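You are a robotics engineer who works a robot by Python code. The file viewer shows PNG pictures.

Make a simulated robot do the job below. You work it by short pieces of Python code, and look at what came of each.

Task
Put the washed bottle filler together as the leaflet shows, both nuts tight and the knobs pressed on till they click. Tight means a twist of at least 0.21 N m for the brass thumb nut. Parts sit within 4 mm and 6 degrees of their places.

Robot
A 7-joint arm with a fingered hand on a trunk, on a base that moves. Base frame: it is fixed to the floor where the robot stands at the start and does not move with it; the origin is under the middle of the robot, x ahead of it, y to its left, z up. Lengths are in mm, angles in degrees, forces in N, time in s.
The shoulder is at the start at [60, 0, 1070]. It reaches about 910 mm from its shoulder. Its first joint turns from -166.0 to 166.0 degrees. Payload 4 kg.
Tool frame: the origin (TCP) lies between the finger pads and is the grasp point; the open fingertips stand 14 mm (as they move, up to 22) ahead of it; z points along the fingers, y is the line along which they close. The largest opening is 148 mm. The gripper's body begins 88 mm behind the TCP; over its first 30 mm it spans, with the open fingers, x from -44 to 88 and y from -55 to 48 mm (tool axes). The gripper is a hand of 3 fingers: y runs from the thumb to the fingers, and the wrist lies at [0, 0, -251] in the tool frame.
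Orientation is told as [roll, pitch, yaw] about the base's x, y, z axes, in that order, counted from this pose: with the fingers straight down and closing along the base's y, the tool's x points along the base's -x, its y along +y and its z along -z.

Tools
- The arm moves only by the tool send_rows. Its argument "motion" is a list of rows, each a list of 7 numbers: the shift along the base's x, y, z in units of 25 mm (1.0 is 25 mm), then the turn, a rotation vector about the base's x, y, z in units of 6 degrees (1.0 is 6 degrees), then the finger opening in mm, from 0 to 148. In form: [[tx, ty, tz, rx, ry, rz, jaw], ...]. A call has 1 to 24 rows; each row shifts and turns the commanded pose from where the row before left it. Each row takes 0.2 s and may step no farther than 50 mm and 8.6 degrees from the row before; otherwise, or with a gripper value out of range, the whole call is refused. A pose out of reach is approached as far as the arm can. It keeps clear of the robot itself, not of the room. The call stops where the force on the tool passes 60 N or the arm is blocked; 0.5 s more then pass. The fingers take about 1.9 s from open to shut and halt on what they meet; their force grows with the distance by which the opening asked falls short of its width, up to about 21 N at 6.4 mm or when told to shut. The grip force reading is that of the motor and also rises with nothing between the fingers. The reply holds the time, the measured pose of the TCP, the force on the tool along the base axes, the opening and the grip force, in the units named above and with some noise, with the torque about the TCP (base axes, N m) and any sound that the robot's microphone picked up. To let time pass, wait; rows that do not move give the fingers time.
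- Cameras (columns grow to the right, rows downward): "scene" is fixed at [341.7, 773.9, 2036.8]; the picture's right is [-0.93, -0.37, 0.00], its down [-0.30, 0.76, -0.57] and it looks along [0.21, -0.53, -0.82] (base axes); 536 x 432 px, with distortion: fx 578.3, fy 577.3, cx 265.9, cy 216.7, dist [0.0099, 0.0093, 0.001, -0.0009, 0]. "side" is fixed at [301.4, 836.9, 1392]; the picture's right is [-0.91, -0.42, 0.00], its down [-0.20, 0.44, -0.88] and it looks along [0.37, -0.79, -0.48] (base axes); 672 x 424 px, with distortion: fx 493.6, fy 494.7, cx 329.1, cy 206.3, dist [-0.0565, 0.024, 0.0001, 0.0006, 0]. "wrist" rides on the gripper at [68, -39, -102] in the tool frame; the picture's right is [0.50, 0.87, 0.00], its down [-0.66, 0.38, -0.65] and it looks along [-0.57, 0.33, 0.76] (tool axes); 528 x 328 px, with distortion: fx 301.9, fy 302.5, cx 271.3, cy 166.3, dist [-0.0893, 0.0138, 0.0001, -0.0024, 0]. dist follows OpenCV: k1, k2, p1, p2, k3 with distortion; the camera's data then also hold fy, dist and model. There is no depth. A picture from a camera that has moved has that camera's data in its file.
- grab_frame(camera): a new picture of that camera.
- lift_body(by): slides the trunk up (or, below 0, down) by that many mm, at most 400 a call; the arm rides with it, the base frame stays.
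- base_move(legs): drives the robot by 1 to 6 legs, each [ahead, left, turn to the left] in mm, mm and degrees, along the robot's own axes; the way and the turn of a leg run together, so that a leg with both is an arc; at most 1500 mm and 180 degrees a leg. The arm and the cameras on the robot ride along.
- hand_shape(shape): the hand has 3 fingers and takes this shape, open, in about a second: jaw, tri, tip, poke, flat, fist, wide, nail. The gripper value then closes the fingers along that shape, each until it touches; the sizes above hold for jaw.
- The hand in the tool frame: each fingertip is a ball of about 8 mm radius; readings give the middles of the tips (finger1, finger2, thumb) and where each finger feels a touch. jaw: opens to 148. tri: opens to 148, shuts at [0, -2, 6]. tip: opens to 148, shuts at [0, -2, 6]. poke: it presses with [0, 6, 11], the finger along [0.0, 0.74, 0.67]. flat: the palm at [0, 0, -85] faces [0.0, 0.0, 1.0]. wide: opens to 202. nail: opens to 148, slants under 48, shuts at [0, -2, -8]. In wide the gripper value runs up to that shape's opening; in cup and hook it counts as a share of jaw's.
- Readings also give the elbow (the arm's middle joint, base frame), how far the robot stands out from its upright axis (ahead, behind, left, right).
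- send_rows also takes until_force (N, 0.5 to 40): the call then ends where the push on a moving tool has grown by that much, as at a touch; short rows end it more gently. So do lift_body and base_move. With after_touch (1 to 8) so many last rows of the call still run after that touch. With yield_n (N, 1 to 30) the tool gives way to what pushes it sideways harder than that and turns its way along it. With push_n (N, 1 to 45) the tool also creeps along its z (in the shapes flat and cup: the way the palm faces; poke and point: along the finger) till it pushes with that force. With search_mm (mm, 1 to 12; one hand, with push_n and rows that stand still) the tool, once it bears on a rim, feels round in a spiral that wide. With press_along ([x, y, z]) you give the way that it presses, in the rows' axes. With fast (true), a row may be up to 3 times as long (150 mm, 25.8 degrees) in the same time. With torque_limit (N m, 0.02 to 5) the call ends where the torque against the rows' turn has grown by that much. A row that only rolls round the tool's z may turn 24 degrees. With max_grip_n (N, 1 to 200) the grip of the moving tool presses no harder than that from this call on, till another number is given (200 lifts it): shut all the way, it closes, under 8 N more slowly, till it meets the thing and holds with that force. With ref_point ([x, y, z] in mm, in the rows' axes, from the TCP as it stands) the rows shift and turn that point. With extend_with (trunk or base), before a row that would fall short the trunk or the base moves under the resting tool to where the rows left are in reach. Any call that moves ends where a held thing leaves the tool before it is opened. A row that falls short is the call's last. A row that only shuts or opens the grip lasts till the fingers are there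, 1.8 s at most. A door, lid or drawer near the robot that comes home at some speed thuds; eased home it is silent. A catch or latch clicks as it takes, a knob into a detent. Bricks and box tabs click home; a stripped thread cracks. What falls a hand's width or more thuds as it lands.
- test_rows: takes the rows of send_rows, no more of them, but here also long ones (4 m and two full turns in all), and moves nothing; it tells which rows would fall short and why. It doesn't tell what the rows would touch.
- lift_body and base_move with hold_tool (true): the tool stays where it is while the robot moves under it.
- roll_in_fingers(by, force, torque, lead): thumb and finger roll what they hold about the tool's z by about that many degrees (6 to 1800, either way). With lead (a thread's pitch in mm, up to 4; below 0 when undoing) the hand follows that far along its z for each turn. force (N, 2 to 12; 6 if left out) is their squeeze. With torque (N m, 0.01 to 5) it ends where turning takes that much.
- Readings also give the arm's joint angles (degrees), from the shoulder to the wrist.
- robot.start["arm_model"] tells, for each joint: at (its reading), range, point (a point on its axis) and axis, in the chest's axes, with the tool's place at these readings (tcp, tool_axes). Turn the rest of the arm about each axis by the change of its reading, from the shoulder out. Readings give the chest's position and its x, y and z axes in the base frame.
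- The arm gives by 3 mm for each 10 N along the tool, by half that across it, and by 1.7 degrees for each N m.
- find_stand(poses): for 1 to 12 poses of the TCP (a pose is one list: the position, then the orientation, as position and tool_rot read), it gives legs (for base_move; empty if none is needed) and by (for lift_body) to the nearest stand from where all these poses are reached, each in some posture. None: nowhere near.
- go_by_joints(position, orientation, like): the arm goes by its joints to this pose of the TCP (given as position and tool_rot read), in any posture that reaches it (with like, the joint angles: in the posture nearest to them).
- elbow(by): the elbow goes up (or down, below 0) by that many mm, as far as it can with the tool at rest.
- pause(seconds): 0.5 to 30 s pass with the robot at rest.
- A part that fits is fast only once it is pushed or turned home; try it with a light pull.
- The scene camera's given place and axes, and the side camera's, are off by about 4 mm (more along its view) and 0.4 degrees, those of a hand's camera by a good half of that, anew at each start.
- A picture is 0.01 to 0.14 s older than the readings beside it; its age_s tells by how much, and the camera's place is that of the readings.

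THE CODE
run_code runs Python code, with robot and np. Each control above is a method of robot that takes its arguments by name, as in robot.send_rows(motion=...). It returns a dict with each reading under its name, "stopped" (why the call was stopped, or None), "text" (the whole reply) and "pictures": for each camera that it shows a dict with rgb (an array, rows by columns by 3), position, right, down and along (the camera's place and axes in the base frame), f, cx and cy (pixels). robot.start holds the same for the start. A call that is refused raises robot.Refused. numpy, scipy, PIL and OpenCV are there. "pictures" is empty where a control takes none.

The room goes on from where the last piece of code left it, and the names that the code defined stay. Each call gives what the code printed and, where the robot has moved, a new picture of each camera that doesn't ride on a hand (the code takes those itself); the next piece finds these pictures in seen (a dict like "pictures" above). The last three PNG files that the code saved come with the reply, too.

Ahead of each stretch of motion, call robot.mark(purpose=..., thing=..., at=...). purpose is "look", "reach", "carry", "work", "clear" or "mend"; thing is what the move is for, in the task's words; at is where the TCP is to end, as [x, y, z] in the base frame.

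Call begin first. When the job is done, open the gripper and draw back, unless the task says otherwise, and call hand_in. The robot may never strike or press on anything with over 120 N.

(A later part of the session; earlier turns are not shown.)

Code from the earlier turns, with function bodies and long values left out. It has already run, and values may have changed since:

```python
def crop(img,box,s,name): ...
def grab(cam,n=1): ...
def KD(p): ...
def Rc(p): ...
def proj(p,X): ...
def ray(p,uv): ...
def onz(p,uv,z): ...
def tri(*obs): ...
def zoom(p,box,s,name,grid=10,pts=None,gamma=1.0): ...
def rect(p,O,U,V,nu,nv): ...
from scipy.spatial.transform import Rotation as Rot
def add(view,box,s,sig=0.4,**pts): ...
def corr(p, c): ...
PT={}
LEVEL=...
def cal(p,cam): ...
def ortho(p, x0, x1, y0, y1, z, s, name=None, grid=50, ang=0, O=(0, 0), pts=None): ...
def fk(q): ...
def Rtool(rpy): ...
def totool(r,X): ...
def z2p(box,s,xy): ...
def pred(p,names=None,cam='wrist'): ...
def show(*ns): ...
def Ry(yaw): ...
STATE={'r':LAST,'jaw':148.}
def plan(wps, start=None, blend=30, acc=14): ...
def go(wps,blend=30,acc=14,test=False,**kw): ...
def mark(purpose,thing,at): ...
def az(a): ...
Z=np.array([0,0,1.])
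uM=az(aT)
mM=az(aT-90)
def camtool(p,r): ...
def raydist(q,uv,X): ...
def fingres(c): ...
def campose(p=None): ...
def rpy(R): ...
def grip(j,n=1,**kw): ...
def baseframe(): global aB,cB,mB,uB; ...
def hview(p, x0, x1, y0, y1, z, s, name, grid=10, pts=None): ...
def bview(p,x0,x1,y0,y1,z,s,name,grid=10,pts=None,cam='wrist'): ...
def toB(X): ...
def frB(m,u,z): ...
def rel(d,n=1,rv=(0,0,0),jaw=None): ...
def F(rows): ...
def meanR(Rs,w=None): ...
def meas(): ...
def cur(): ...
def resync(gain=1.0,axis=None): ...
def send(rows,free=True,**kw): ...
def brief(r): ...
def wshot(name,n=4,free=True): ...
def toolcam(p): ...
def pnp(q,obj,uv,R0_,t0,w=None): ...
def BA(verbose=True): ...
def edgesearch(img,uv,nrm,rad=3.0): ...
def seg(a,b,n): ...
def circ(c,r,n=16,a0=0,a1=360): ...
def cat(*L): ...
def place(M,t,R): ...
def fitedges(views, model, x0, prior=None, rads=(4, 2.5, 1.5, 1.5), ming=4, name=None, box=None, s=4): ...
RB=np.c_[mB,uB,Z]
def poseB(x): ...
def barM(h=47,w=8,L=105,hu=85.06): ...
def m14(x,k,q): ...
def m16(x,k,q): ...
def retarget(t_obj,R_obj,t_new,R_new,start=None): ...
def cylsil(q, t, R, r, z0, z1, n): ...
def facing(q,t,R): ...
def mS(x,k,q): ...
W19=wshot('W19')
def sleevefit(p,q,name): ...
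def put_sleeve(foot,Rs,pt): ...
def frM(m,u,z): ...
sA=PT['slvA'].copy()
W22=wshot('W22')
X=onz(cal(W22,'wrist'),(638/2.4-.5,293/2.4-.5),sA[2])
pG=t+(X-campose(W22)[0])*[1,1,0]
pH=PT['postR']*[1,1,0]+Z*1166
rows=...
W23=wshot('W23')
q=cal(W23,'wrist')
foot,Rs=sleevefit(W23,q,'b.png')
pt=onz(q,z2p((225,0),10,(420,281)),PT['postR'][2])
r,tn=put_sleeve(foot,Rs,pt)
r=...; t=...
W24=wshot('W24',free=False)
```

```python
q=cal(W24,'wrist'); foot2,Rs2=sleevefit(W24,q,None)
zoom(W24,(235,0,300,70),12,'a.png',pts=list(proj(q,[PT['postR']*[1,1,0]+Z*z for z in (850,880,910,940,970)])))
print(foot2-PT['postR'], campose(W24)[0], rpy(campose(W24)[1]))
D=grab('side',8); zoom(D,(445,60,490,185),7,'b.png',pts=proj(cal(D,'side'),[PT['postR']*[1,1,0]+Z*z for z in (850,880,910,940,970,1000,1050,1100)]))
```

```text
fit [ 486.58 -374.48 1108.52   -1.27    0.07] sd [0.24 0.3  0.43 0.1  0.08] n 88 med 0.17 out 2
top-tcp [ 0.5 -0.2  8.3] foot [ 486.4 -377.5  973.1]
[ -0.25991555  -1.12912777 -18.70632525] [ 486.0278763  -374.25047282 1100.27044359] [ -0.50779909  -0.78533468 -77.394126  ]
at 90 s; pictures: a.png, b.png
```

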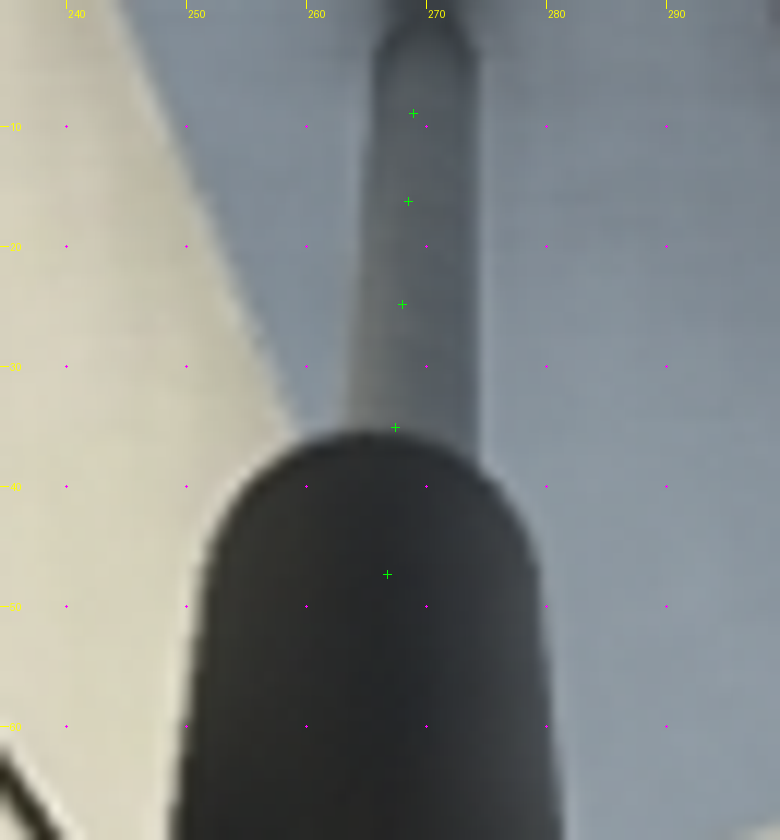

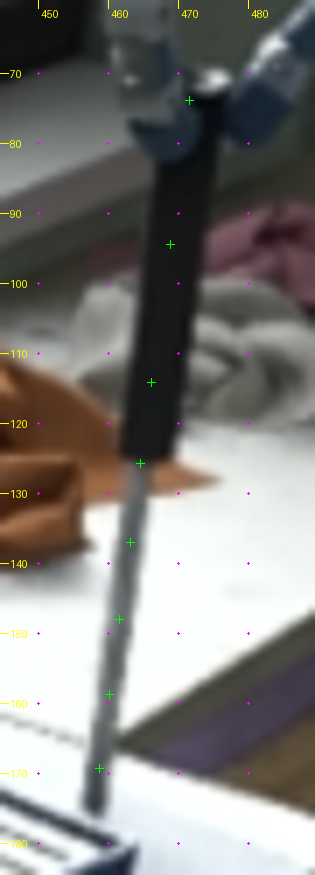

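```python
mark('mend','black sleeve',cur()[0]*[1,1,0]+Z*961)
r=send(rel(Z*2.2,1)+rel(1.5*az(50),1)+rel(-Z*12,4),until_force=3.5)
W24=wshot('W24',free=False); q=cal(W24,'wrist'); foot2,Rs2=sleevefit(W24,q,None)
zoom(W24,(235,0,300,70),12,'a.png',pts=list(proj(q,[PT['postR']*[1,1,0]+Z*z for z in (850,880,910,940,970)])))
```

```text
t 91.1 pos [485.6, -373.1, 1090.2] rot [-0.6, -0.8, -77.4] F [0.0, -0.8, -0.2] T [-0.01, -0.03, -0.01] w 19.8 gf 14.5
   | touch: [[9.4, 5.6, 5.5], [-10.1, 5.4, 5.0], [0.9, -11.5, 4.9]]
   track err [-0.6 -0.9  0.1] [-0.13  0.13 -0.01]
fit [ 486.29 -373.78 1098.72   -1.11    0.07] sd [0.24 0.3  0.43 0.1  0.08] n 88 med 0.16 out 1
top-tcp [ 0.6 -0.3  8.1] foot [ 486.1 -376.4  963.2]
at 91 s; pictures: scene, side, a.png
```

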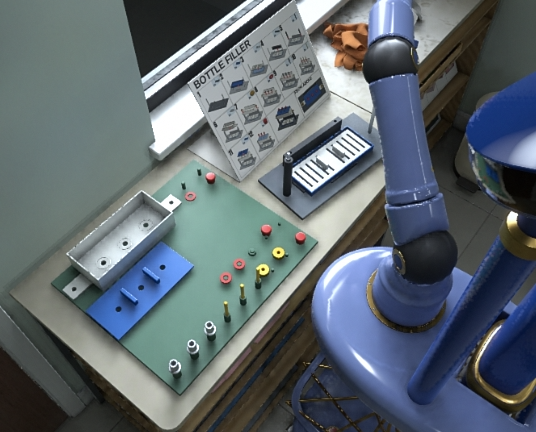

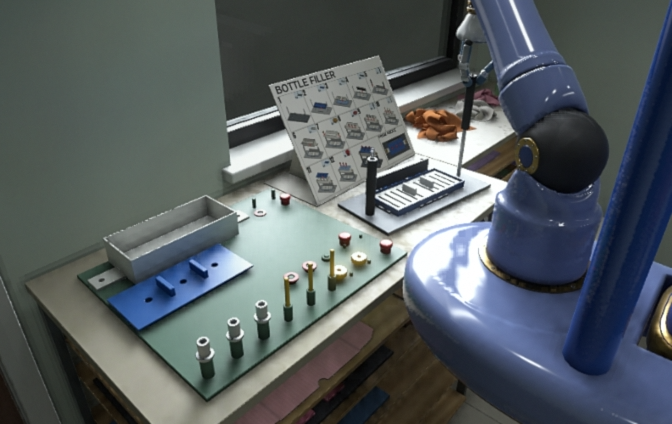

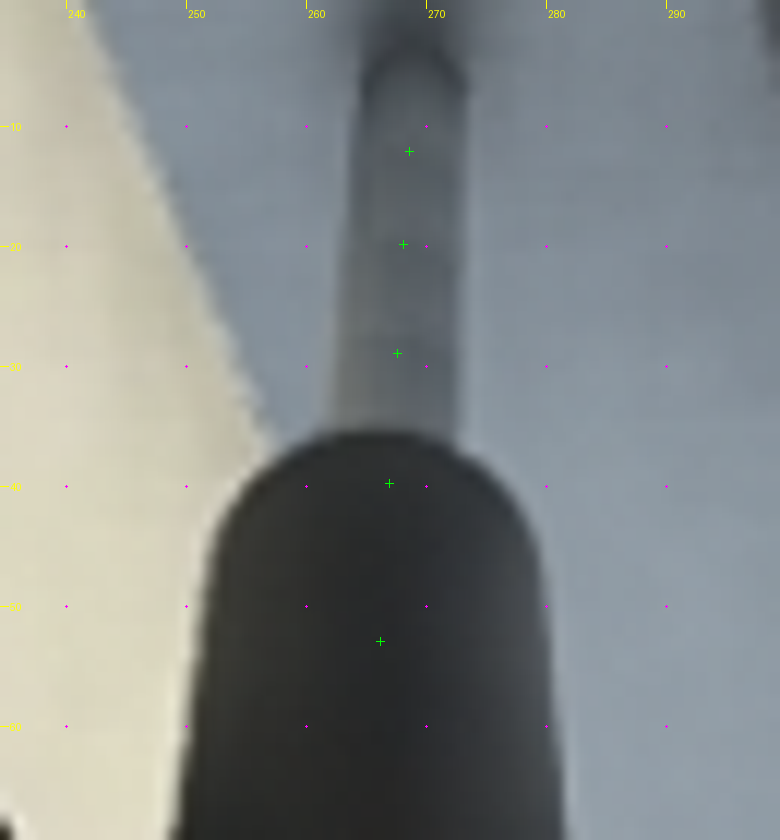

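```python
t,R=cur(); print(t)
pE=np.array([486.1,-375.8,0])
mark('carry','black sleeve',pE+Z*960)
r=go([(pE+Z*1050,-77.3,None,14),(pE+Z*968,None,None,20)],free=False,blend=10)
r=send(rel(-Z*12,3),until_force=4)
W25=wshot('W25',free=False); zoom(W25,(0,0,528,328),2.4,'a.png',grid=20,pts=pred(W25))
```

```text
[ 486.11634093 -372.8718806  1090.50677268]
t 93.1 pos [486.4, -375.0, 966.7] rot [0.0, -0.3, -77.5] F [0.8, 0.3, 0.1] T [-0.02, -0.01, -0.02] w 19.2 gf 14.2
   | touch: [[8.8, 6.2, 6.4], [-9.7, 4.3, 5.3], [1.6, -10.7, 5.3]]
t 94.5 pos [485.7, -374.8, 959.9] rot [0.0, -0.3, -77.5] F [0.6, 0.5, -0.7] T [0.07, 0.0, -0.01] w 19.2 gf 14.1
   | touch: [[9.3, 6.8, 5.5], [-9.7, 4.9, 5.6], [0.4, -11.1, 5.1]]
   | stopped in row 3: the force on the tool changed by as much as was asked; the commanded pose now lies on the row's line, as far along as the tool got
at 94 s; pictures: scene, side, a.png
```

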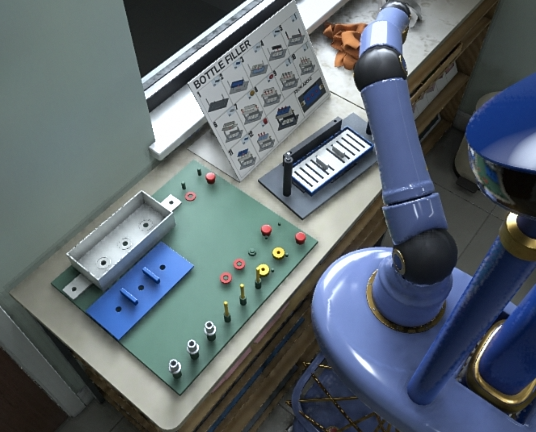

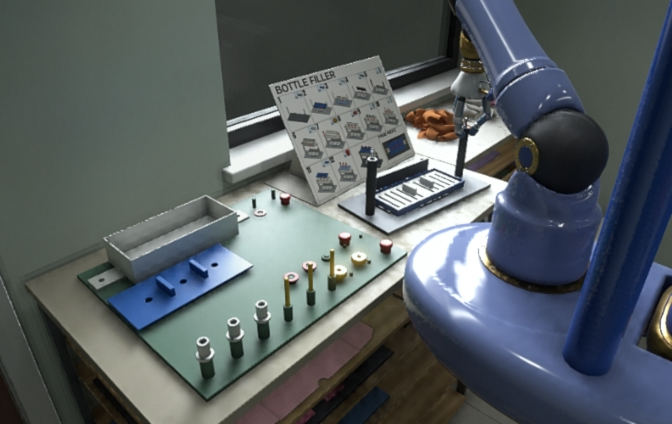

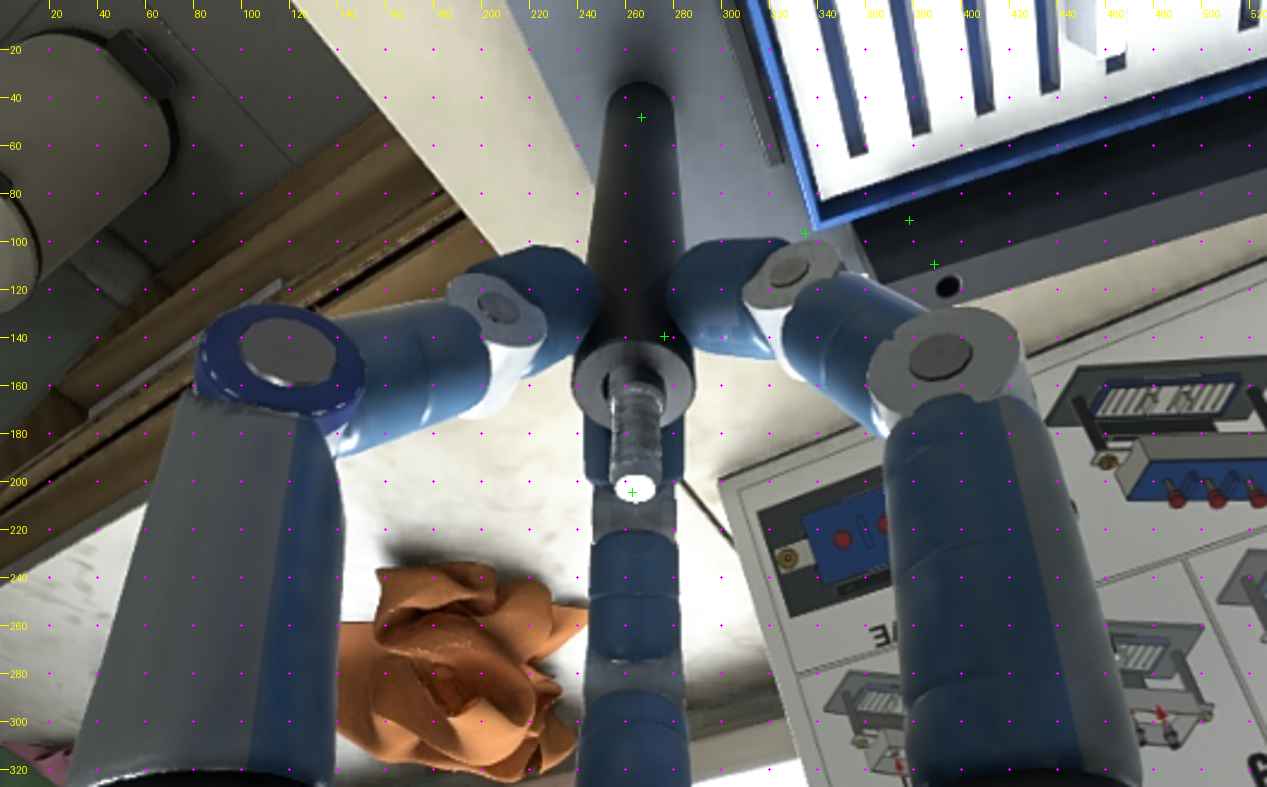

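```python
add('W25',(0,0),2.4,sig=.5,postR=(636,488),tFR=(816,231))
tkc=np.mean([PT['tk%d'%i] for i in (1,2,3,4)],0); d=PT['ear2']-PT['ear1']; aK=np.degrees(np.arctan2(d[1],d[0])); print(tkc,(PT['ear1']+PT['ear2'])/2,aK,np.linalg.norm(d),np.linalg.norm(PT['tk1']-PT['tk2']),np.linalg.norm(PT['tk3']-PT['tk4']),np.linalg.norm(PT['tk1']-PT['tk4']))
t,R=cur()
mark('clear','black sleeve',t*[1,1,0]+Z*1025)
def shape(s,j):
    r=robot.hand_shape(shape=s); STATE['r']=r; STATE['jaw']=j; brief(r); print(r['fingertips']); return r
shape('wide',202)
pH=tkc*[1,1,0]-22*az(aK-90)
rows=plan([(t*[1,1,0]+Z*1030+10*uB,None,190,35),(frM(660,200,1030),-55,176,47),(pH+Z*960-20*uM,aK-120,172,47),(pH+Z*912,None,None,30)],blend=[25,80,30])
print(len(rows),robot.test_rows(motion=rows)['text'])
mark('reach','tank',pH+Z*877)
r=send(rows); print(r['fingertips'],r['joint angles'])
W26=wshot('W26'); zoom(W26,(0,0,528,328),2.4,'a.png',grid=20,pts=pred(W26))
```

```text
[938.28852636 202.91861166 884.48973017] [938.95683829 202.33011386 834.66215486] 72.61614593337768 319.80145406969905 108.75855212351803 109.71384447444863 239.35452632389757
t 95.3 pos [485.5, -375.0, 960.0] rot [0.0, -0.4, -77.5] F [-0.6, 0.7, 0.7] T [-0.01, -0.03, 0.0] w 160.7 gf 0.0
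[[93.2, 52.7, -9.9], [-91.6, 53.2, -8.7], [-0.2, -99.6, -6.1]]
21 every row is in reach
fingertips at the last pose, as now bent (base frame): [[893.0, 316.0, 923.0], [1021.0, 177.0, 922.0], [838.0, 136.0, 924.0]]
t 100.2 pos [918.0, 209.8, 911.0] rot [0.1, -0.1, -47.4] F [0.6, -0.5, 0.7] T [-0.03, -0.02, 0.0] w 170.0 gf 0.0
   track err [ 0.7 -0.  -1.8] [ 0.09 -0.04 -0.03]
[[81.2, 46.8, -0.5], [-82.2, 47.1, -1.7], [0.5, -93.5, -0.8]] [-28.4, 69.3, -24.7, 42.2, 24.3, 71.8, -47.8]
at 100 s; pictures: scene, side, a.png
```

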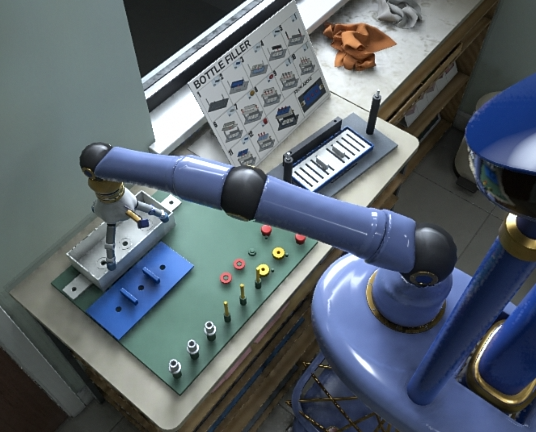

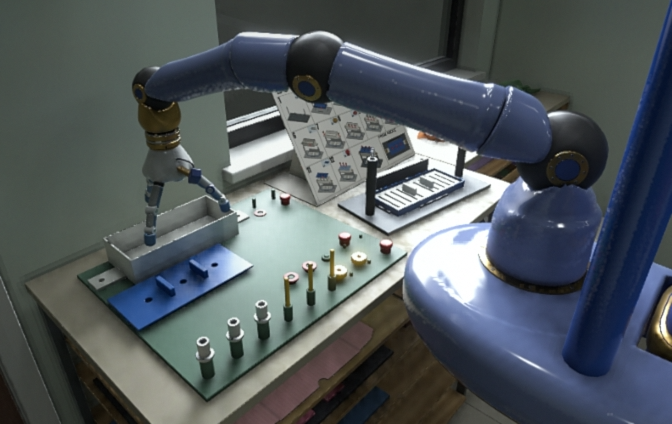

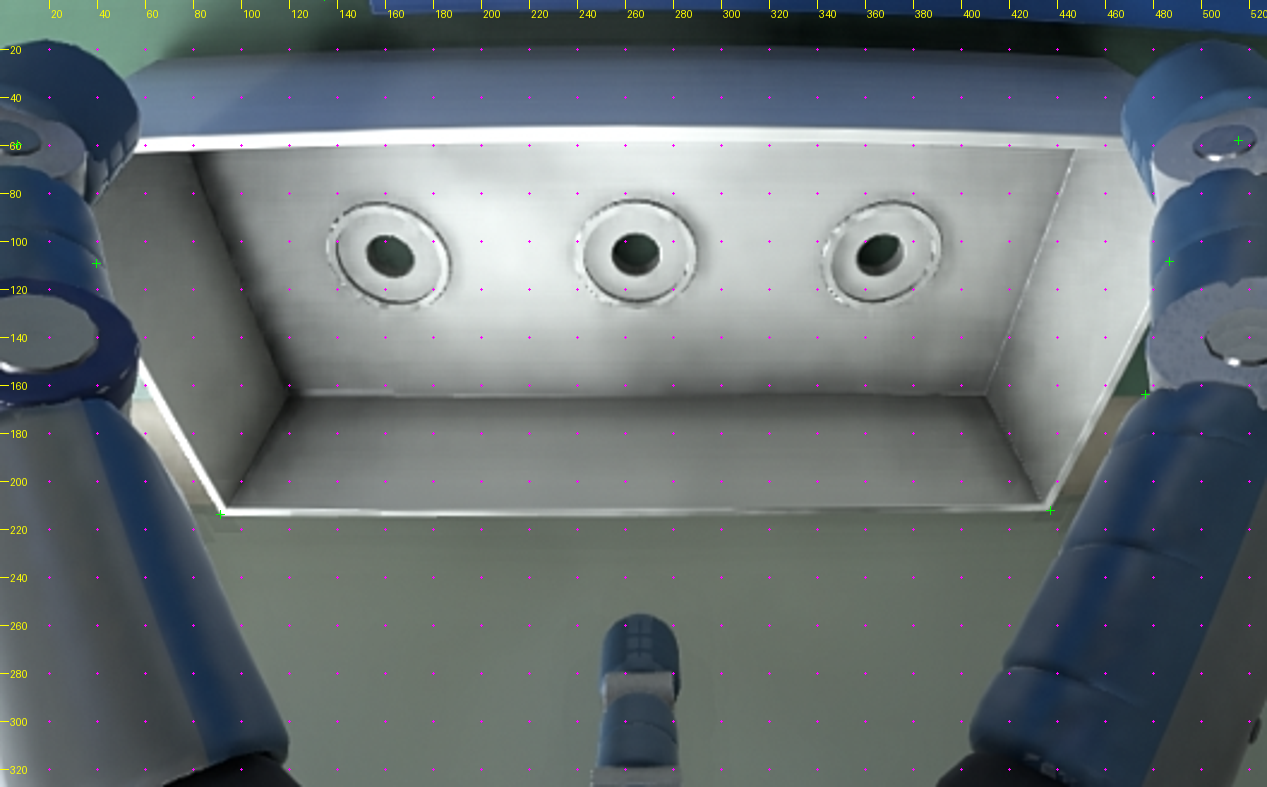

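```python
add('W26',(0,0),2.4,sig=.5,tk1=(222,516),tk4=(1050,511),th1=(390,255.5),th2=(636,254),th3=(880,254.5))
add('S0',(45,180),7,th1=(706,315),th2=(562,444),th3=(409,579)); add('W20',(0,0),2.4,sig=.6,th1=(1233,70))
LEVEL.append(['th1','th2','th3'])
BA(); baseframe(); show('th1','th2','th3','tk1','tk2','tk3','tk4','ear1','ear2','postL','postR')
def tankM(W,L,hf,sp,rh,part='wrist'):
    return cat(seg((-W,-80,0),(-W,80,0),20),seg((-W+3,-80,0),(-W+3,80,0),20),seg((W,-110,0),(W,110,0),24),seg((15,L,0),(W-4,L,0),8),seg((15,-L,0),(W-4,-L,0),8),*[circ((0,u,-hf),rh,14) for u in (-sp,0,sp)])
tkc=np.mean([PT['tk%d'%i] for i in (1,2,3,4)],0)
def mT(x,k,q): return place(tankM(*x[4:9]),np.array(x[:3]),Rot.from_rotvec([0,0,np.radians(x[3]-90)]).as_matrix())
xt=fitedges([CV['W26']],mT,[*tkc,aK,54.7,119.7,tkc[2]-PT['th2'][2],70,6.7],prior=[3,3,.3,1,1,1,.7,1,1],name='a.png',rads=(3,2,1.2))
ortho(CV['W26'],-30,30,-100,100,PT['th2'][2],6.5,'b.png',grid=5,ang=aK-90,O=PT['th2'][:2])
print((PT['ear1']+PT['ear2'])/2, xt[:3]-campose(W26)[0])
```

```text
{'scene': array([ 1.36, -0.12,  3.74, -0.12, -0.01, -0.03]), 'side': array([ 4.08, -2.2 ,  3.02, -0.15, -0.05, -0.07]), 'wrist': array([ 2.85,  0.44, -4.35, -0.04,  0.31,  0.16])} cost 71.8 n 219 fing [-0.3  1.  -0.6]
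W0 [ 0.5  1.7 -0.3]; W1 [ 1.1  0.8 -0.6]; W11 [ 0.1 -0.   0.1]; W12 [ 0.  -0.2  0.3]; W14 [ 0.4 -0.2  0.1]; W15 [ 0.1 -0.1  0.1]; W16 [ 0.1 -0.1 -0.1]; W18 [-0.7  0.3 -0.6]; W19 [-0.2 -0.1  0.2]; W2 [-0.6 -0.4 -0. ]; W20 [ 0.1  0.4 -0.7]; W21 [ 0.1 -0.3 -0.1]; W22 [-0.4 -0.4 -0.1]; W23 [-0.1  0.4  0.1]; W25 [-0.1  0.2  0.1]; W26 [-0.1  0.  -0. ]; W3 [-0.2 -0.4  0. ]; W7 [ 1.2 -1.1  0.6]; W8 [0.3 0.6 0.1]; W9 [ 0.  -0.2  0.3]; 
out W1 tk2 [ 0.11 -1.14]
base [ 556.9 -231.8    0. ] 63.92 320.2
pinL 67.8 84.9 862.6; pinR 68.2 -84.8 862.7; bFL 83.9 184.8 832.5; bNL -84.5 184.6 832.6; bNR -84.0 -183.4 832.6; th1 [917.1 135.9 835.2]; th2 [938.2 202.6 835.2]; th3 [959.  269.2 835.2]; tk1 [954.9  72.3 884.4]; tk2 [851.  105.5 884.5]; tk3 [921.4 332.9 884.5]; tk4 [1026.4  300.5  884.4]; ear1 [891.2  49.7 834.7]; ear2 [986.7 354.8 834.7]; postL [627.3 -88.  991.8]; postR [ 486.5 -375.5  991.7]; 
fit [938.37 202.5  884.29  72.62  54.66 119.58  48.89  69.84   6.78] sd [0.24 0.1  0.32 0.03 0.14 0.3  0.19 0.19 0.05] n 122 med 0.1 out 1
[938.94709875 202.26980613 834.70360159] [ 20.50586906  -6.96961282 -26.3425963 ]
at 100 s; pictures: a.png, b.png
```

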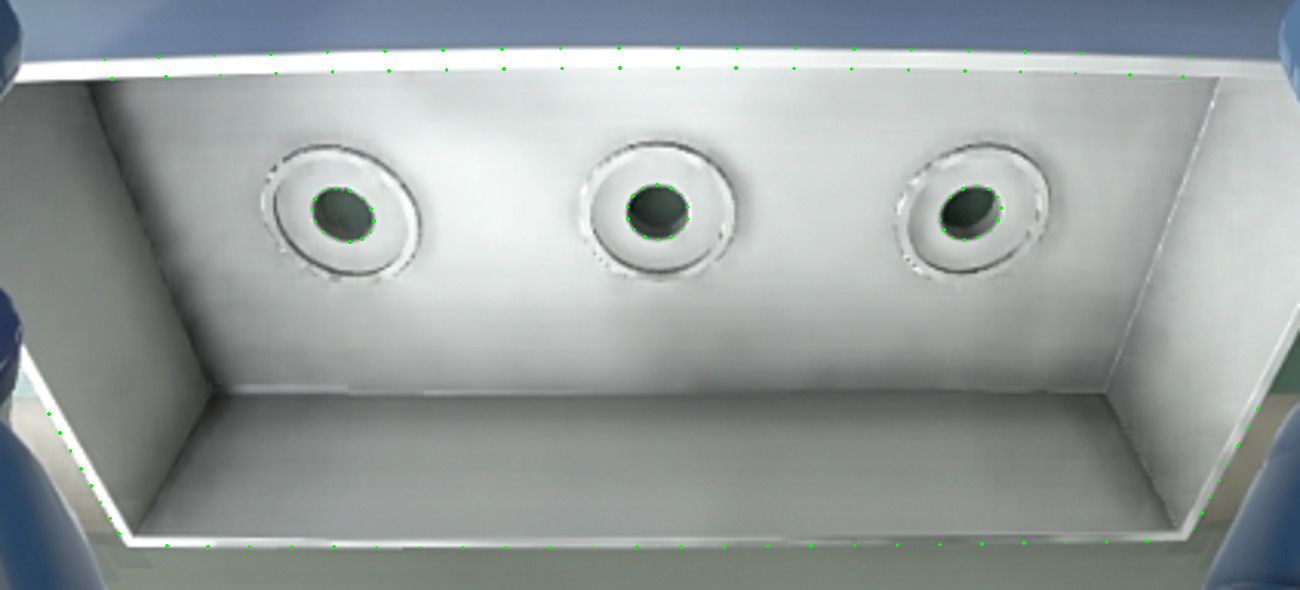

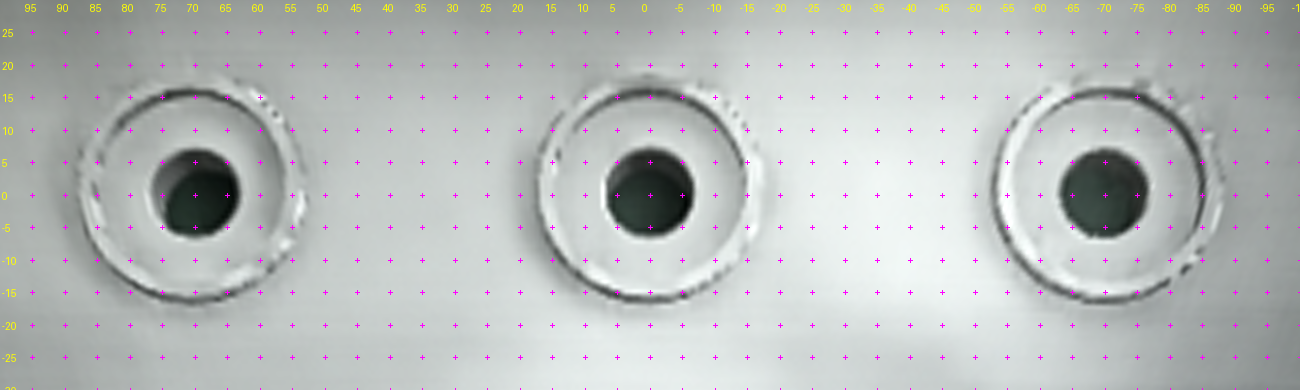

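```python
t,R=cur(); pG=t*[1,1,0]+Z*876
r=go([(pG,None,None,14)])
r=grip(120,2,max_grip_n=20)
W27=wshot('W27'); zoom(W27,(0,0,528,328),2.4,'a.png',grid=20,pts=pred(W27))
```

```text
t 101.2 pos [917.4, 209.2, 873.5] rot [0.2, -0.1, -47.4] F [-0.4, -0.3, -1.6] T [0.01, 0.01, -0.02] w 170.0 gf 0.0
   track err [ 0.1 -0.2 -2.3] [ 0.13 -0.05 -0.01]
t 102.5 pos [917.8, 210.0, 875.4] rot [0.1, 0.1, -47.5] F [0.2, -0.4, 1.8] T [0.07, 0.22, -0.14] w 139.6 gf 20.2
   | mean force: [-0.01, 0.12, 0.24]
   | touch: [[56.5, 27.7, 1.8], [-66.5, 38.8, -6.3], [-4.8, -74.2, -2.9]]
   tips [[59.9, 24.4, 8.6], [-69.9, 41.0, 4.2], [-0.5, -77.5, 5.9]]
at 103 s; pictures: scene, side, a.png
```

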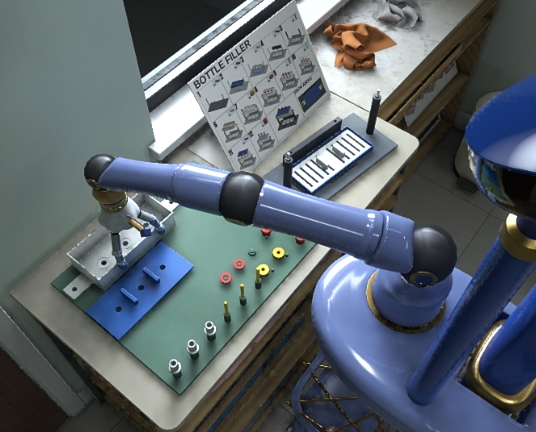

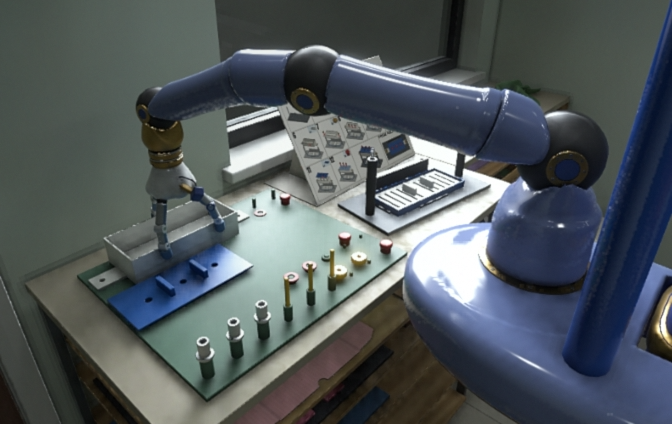

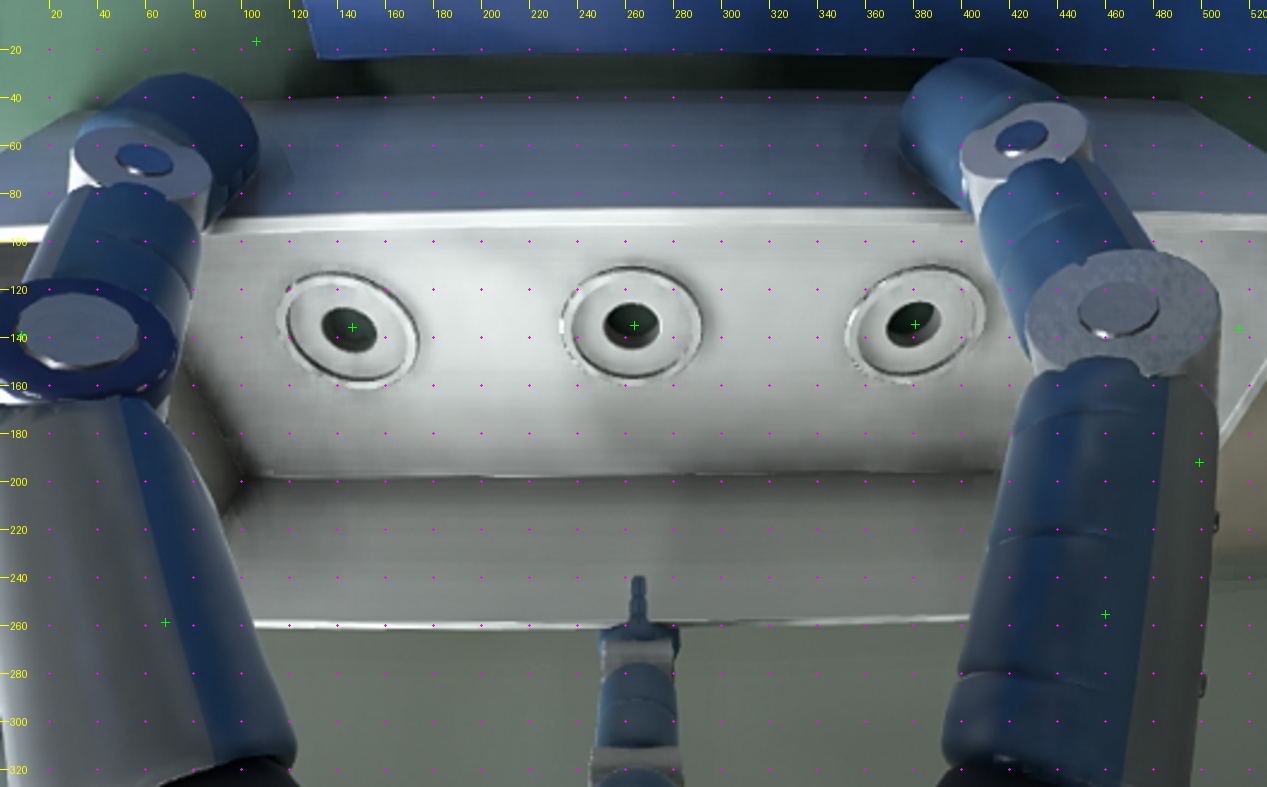

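```python
t,R=cur(); pH=frB(-21.7,0,1062)
rows=plan([(t+Z*50-3*mM,None,None,16),(frM(720,380,1070),None,None,42),(pH+Z*12+40*uB,aB-120,None,45),(pH,None,None,20)],blend=[22,70,25],acc=9)
print(len(rows),robot.test_rows(motion=rows[:24])['text'])
mark('carry','tank',frB(-21.7,0,1015))
r=send(rows); print(r['fingertips'],r['joint angles'])
W28=wshot('W28'); zoom(W28,(0,0,528,328),2.4,'a.png',grid=20,pts=pred(W28))
D=grab('side',8); S=grab('scene',8); zoom(D,(340,60,500,200),7,'b.png'); zoom(S,(260,50,410,180),7,'c.png')
```

```text
22 every row is in reach
fingertips at the last pose, as now bent (base frame): [[524.0, -159.0, 1053.0], [610.0, -257.0, 1058.0], [473.0, -266.0, 1056.0]]
t 107.4 pos [538.4, -222.2, 1061.8] rot [-0.1, 0.1, -55.9] F [-0.1, 0.9, -2.2] T [0.01, 0.05, 0.02] w 135.1 gf 19.8
   | touch: [[53.3, 26.3, 3.1], [-67.7, 39.0, -5.7], [-5.3, -71.0, -3.6]]
   track err [ 0.5 -0.3 -0.4] [-0.06  0.1   0.19]
[[56.8, 22.2, 9.2], [-71.2, 41.0, 3.6], [0.4, -75.2, 7.1]] [9.3, 29.5, -41.7, 94.5, 21.3, 64.3, -107.2]
at 107 s; pictures: scene, side, a.png, b.png, c.png
```

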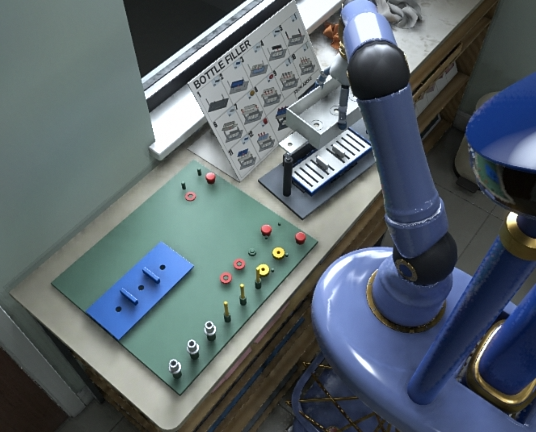

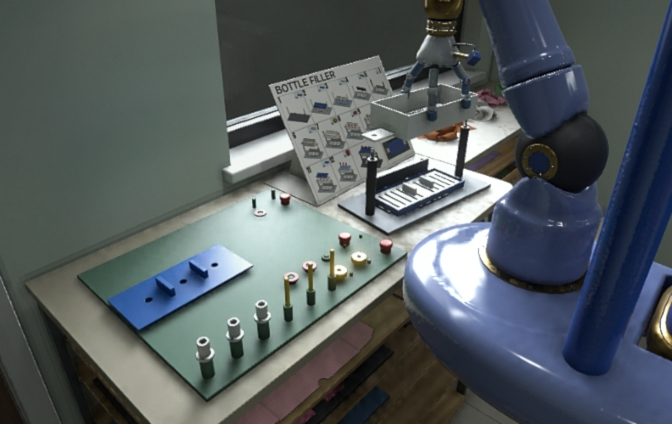

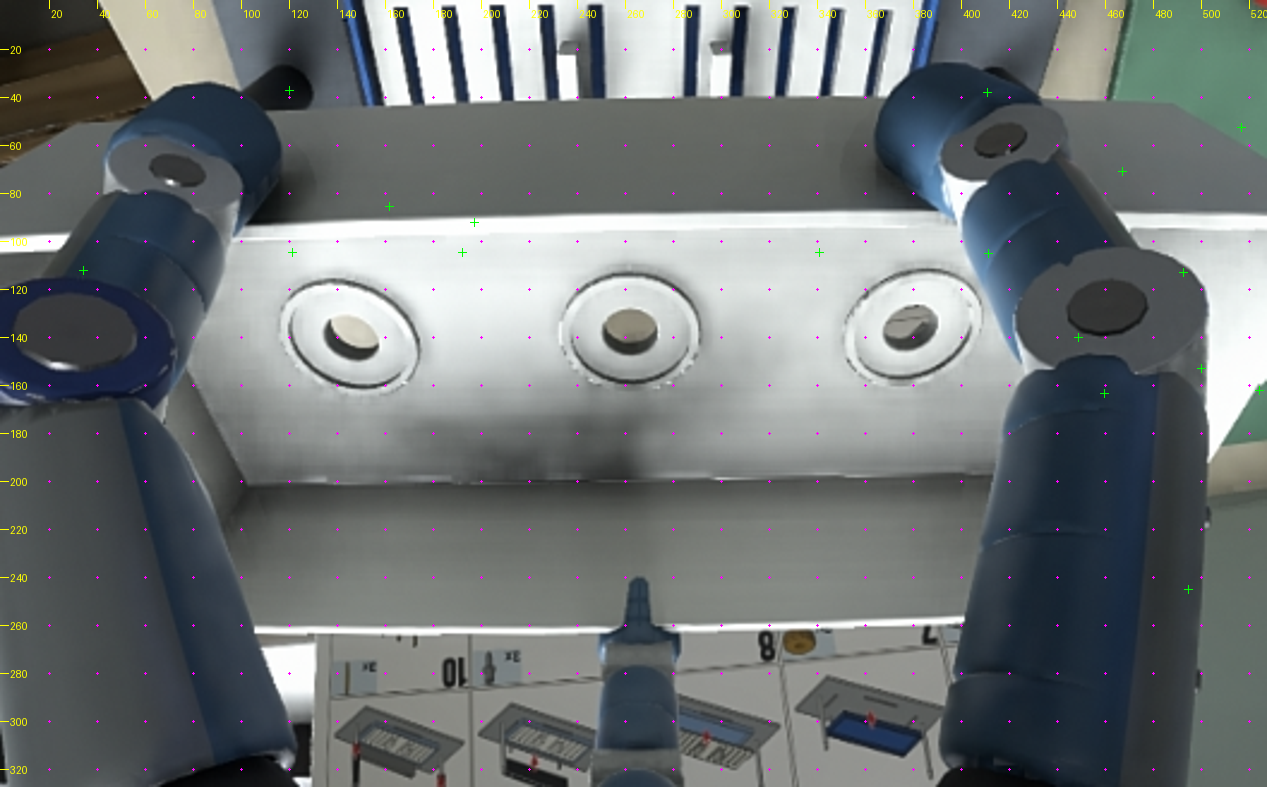

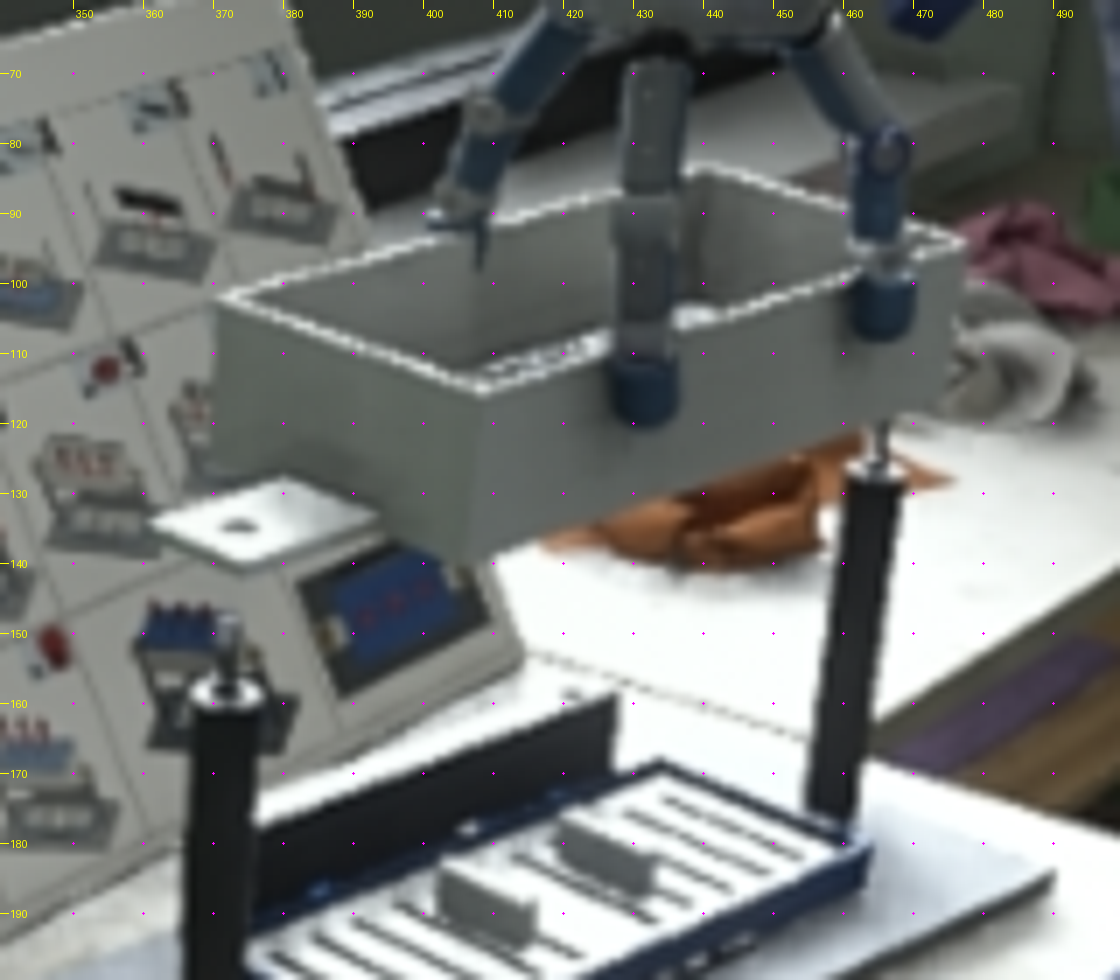

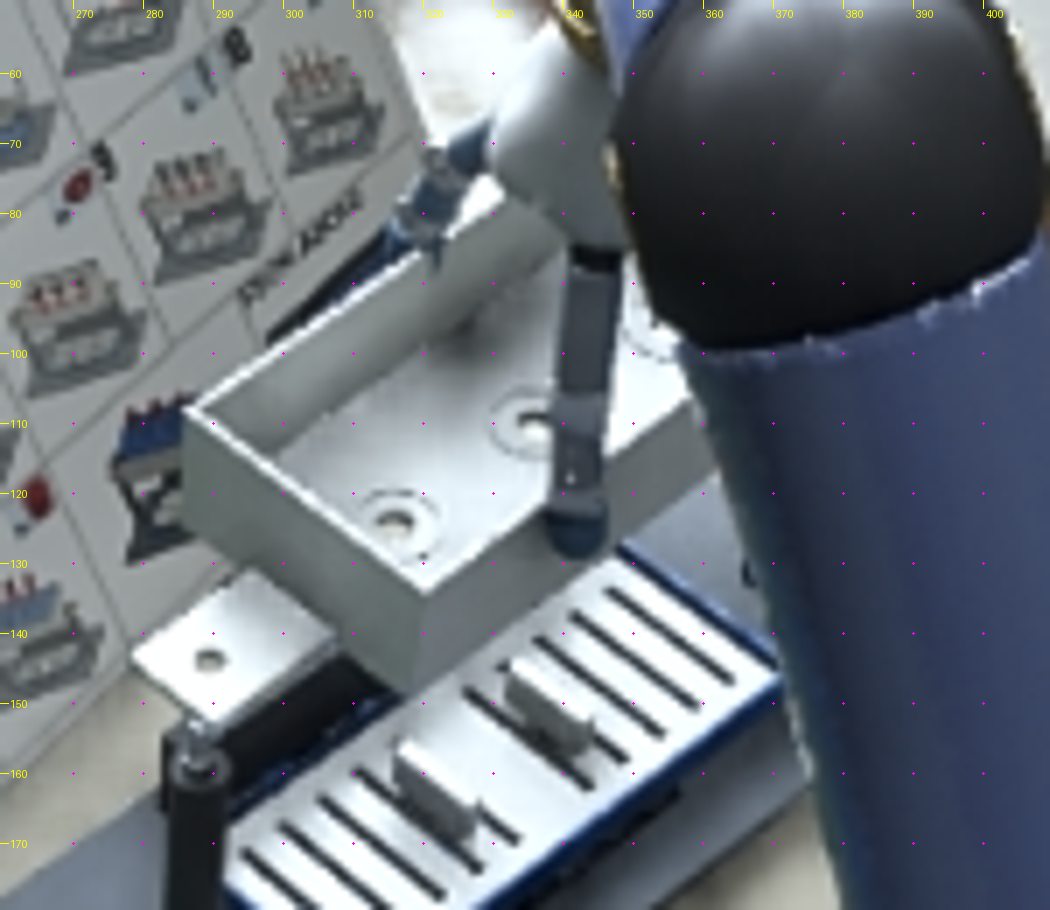

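```python
TW,TL,THF,TSP,TRH=xt[4:9]
def tankW(): return cat(seg((-TW,-50,0),(-TW,45,0),18),seg((-TW+3,-50,0),(-TW+3,45,0),18),seg((TW,-100,0),(TW,-20,0),14),seg((TW,20,0),(TW,88,0),14),*[circ((0,u,-THF),TRH,14) for u in (-TSP,0,TSP)])
def tankfit(p,name):
    t0=toB(campose(p)[0])
    x=fitedges([cal(p,'wrist')],lambda x,k,q:place(tankW(),*poseB(x)),[t0[0]+23,t0[1]-1,t0[2]+9.5,0,0,.8],name=name,rads=(5,3,1.5,1.2))
    tk,Rk=poseB(x)
    print('ears',[toB(tk+Rk@np.array([0,u,-49.7])).round(1) for u in (160,-160)]); return tk,Rk
tk,Rk=tankfit(W28,'a.png')
Sq,Dq=cal(S,'scene'),cal(D,'side')
X,e=tri((Sq,z2p((260,50),7,(210,660))),(Dq,z2p((340,60),7,(239,526)))); print('ear L',toB(X),e)
X,e=tri((CV['S0'],z2p((245,80),7,(304,512))),(CV['D0'],z2p((330,110),7,(297,270)))); print('post L',toB(X),e,toB(PT['postL']),toB(PT['postR']))
cor=[tk+Rk@np.array(c) for c in [(a*TW,b*TL,0) for a in(-1,1) for b in (-1,1)]+[(0,160,-49.7),(0,70,-THF),(0,0,-THF)]]
a=zoom(D,(355,75,485,165),7,None,pts=proj(Dq,cor+[PT['postL'],PT['postR']])); a.save('b.png')
zoom(S,(270,95,350,165),11,'c.png',pts=proj(Sq,cor+[PT['postL']]))
```

```text
fit [   1.03   -1.49 1070.46   -0.04   -1.09    1.19] sd [0.08 0.14 0.11 0.1  0.06 0.1 ] n 104 med 0.21 out 0
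ears [array([  -1.5,  158.4, 1020.6]), array([   5.5, -161.5, 1020.9])]
ear L [  -0.19539994  156.97472485 1021.51427482] [array([-0.06, -0.  ]), array([0.06, 0.  ])]
post L [  0.40693671 159.8988249  991.89797866] [array([0.03, 0.  ]), array([-0.03, -0.  ])] [  0.         160.08029933 991.79437454] [   0.         -160.08029933  991.73018915]
at 107 s; pictures: a.png, b.png, c.png
```

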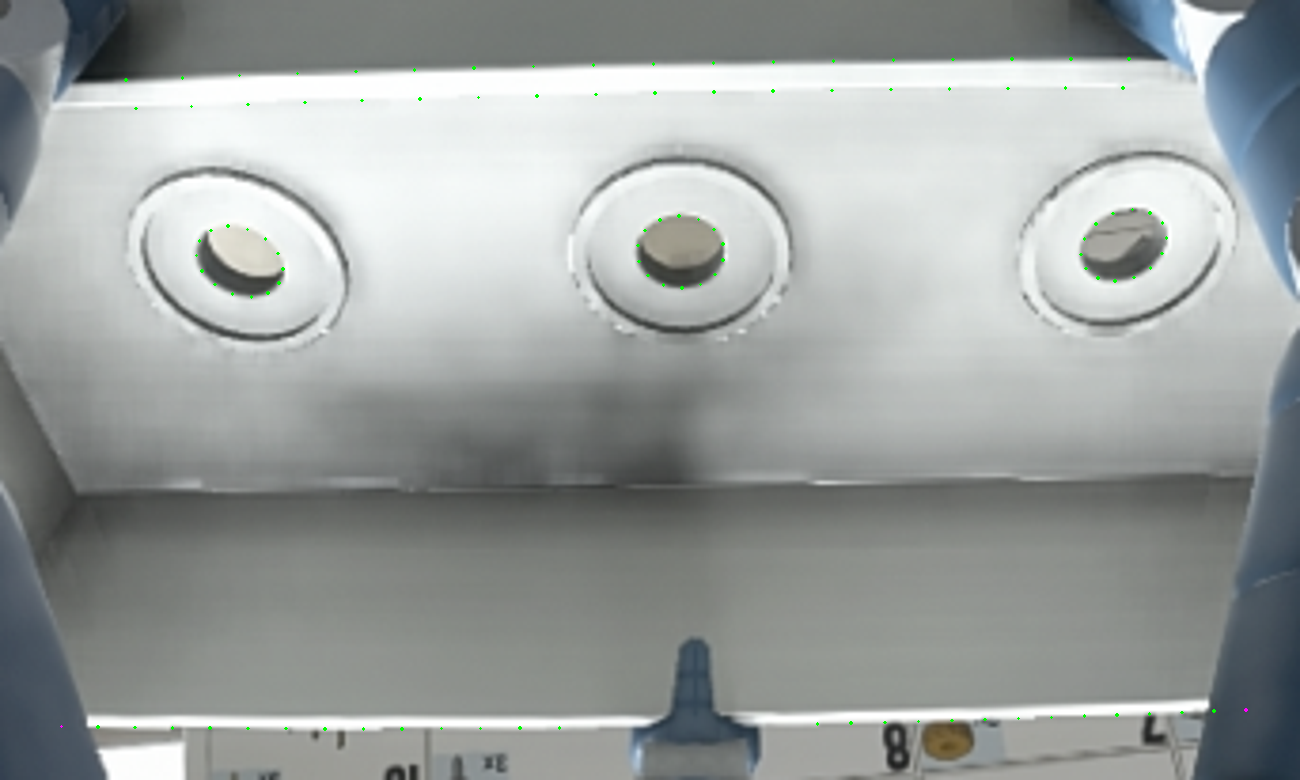

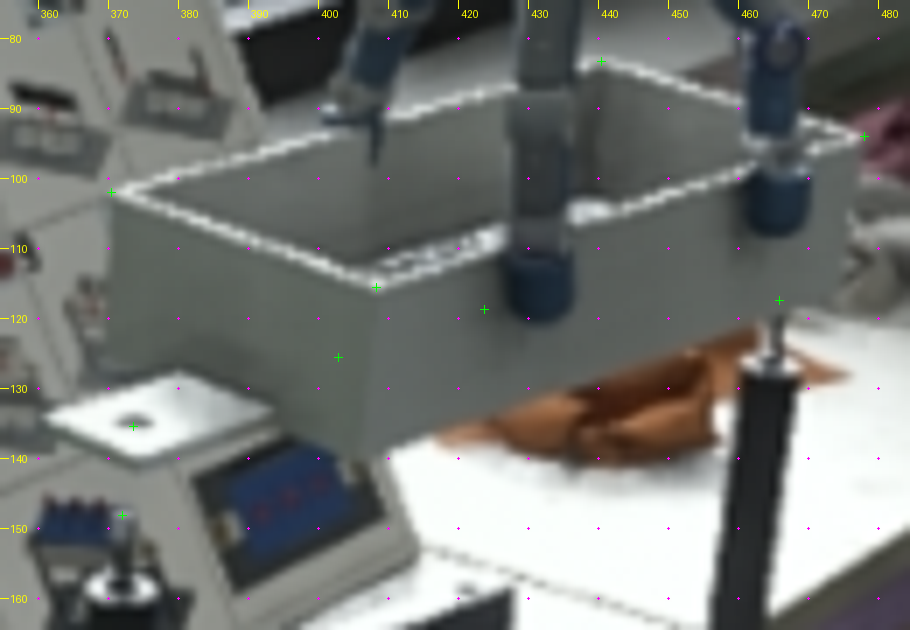

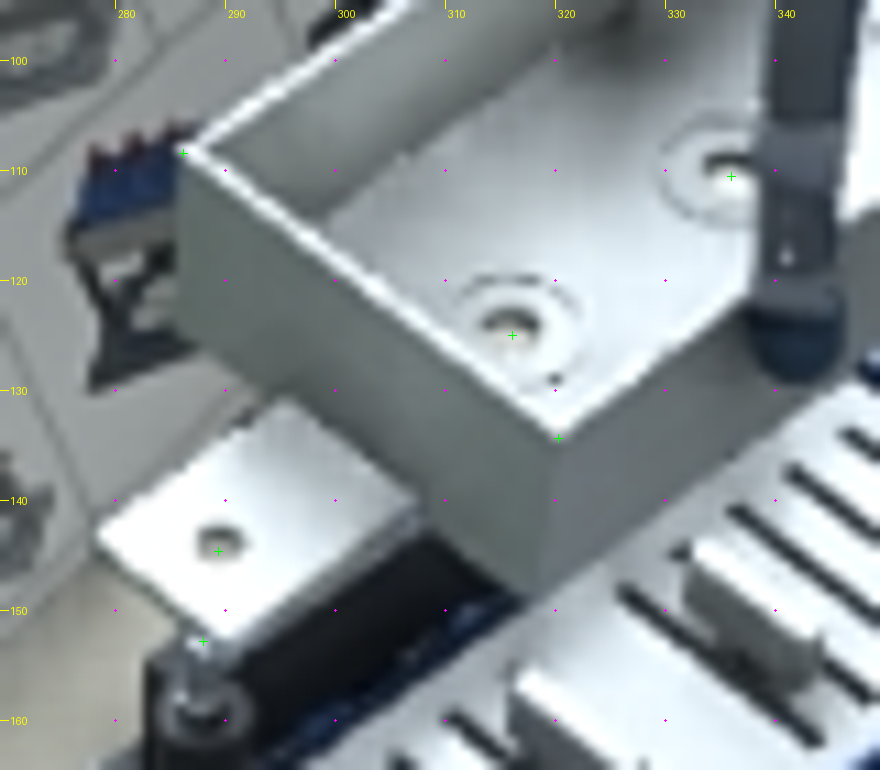

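```python
ec=tk+Rk@np.array([0,0,-49.7])+0.45*mB-0.6*uB
tn,Rn=retarget(ec,Rk,frB(0,0,ec[2]-16),RB); print(toB(tn),rpy(Rn))
mark('carry','tank',tn-Z*30)
r=go([(tn,Rn,None,8)])
r=send(rel(-12*Z,4)+rel(-22*Z,5),until_force=3)
print(toB(cur()[0]),r['fingertips'])
W29=wshot('W29',free=False); tk,Rk=tankfit(W29,None); zoom(W29,(0,0,528,328),2.4,'a.png',grid=20)
D=grab('side',8); S=grab('scene',8); zoom(D,(340,70,500,200),7,'b.png'); zoom(S,(265,110,335,180),12,'c.png')
```

```text
[ -23.10600146    2.56390719 1046.32482722] [ -0.53601605   0.99387301 -57.22116441]
t 108.4 pos [536.5, -220.2, 1046.6] rot [-0.6, 1.1, -57.2] F [-0.2, -0.1, -2.1] T [0.03, 0.08, 0.01] w 135.2 gf 19.7
   | touch: [[52.9, 25.2, 2.2], [-67.9, 38.5, -5.2], [-5.5, -71.2, -3.9]]
   track err [-1.1 -1.2  1. ] [-0.1   0.1  -0.05]
t 110.8 pos [537.0, -220.5, 1019.1] rot [-0.5, 1.1, -56.9] F [-0.2, -0.6, -1.9] T [0.14, 0.01, 0.19] w 135.1 gf 20.1
   | touch: [[51.9, 26.7, 4.0], [-69.5, 37.7, -6.1], [-5.1, -69.9, -3.6]]
   | stopped in row 9: the force on the tool changed by as much as was asked; the commanded pose now lies on the row's line, as far along as the tool got
[ -23.23395539    2.08569022 1019.34761499] [[55.8, 22.6, 9.7], [-73.1, 40.7, 3.3], [0.3, -74.2, 8.0]]
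fit [   0.58   -1.25 1027.58    0.25   -0.51   -0.5 ] sd [0.08 0.15 0.12 0.11 0.06 0.1 ] n 102 med 0.22 out 0
ears [array([  2.2, 159. , 978.6]), array([  -0.2, -161. ,  977.2])]
at 111 s; pictures: scene, side, a.png, b.png, c.png
```

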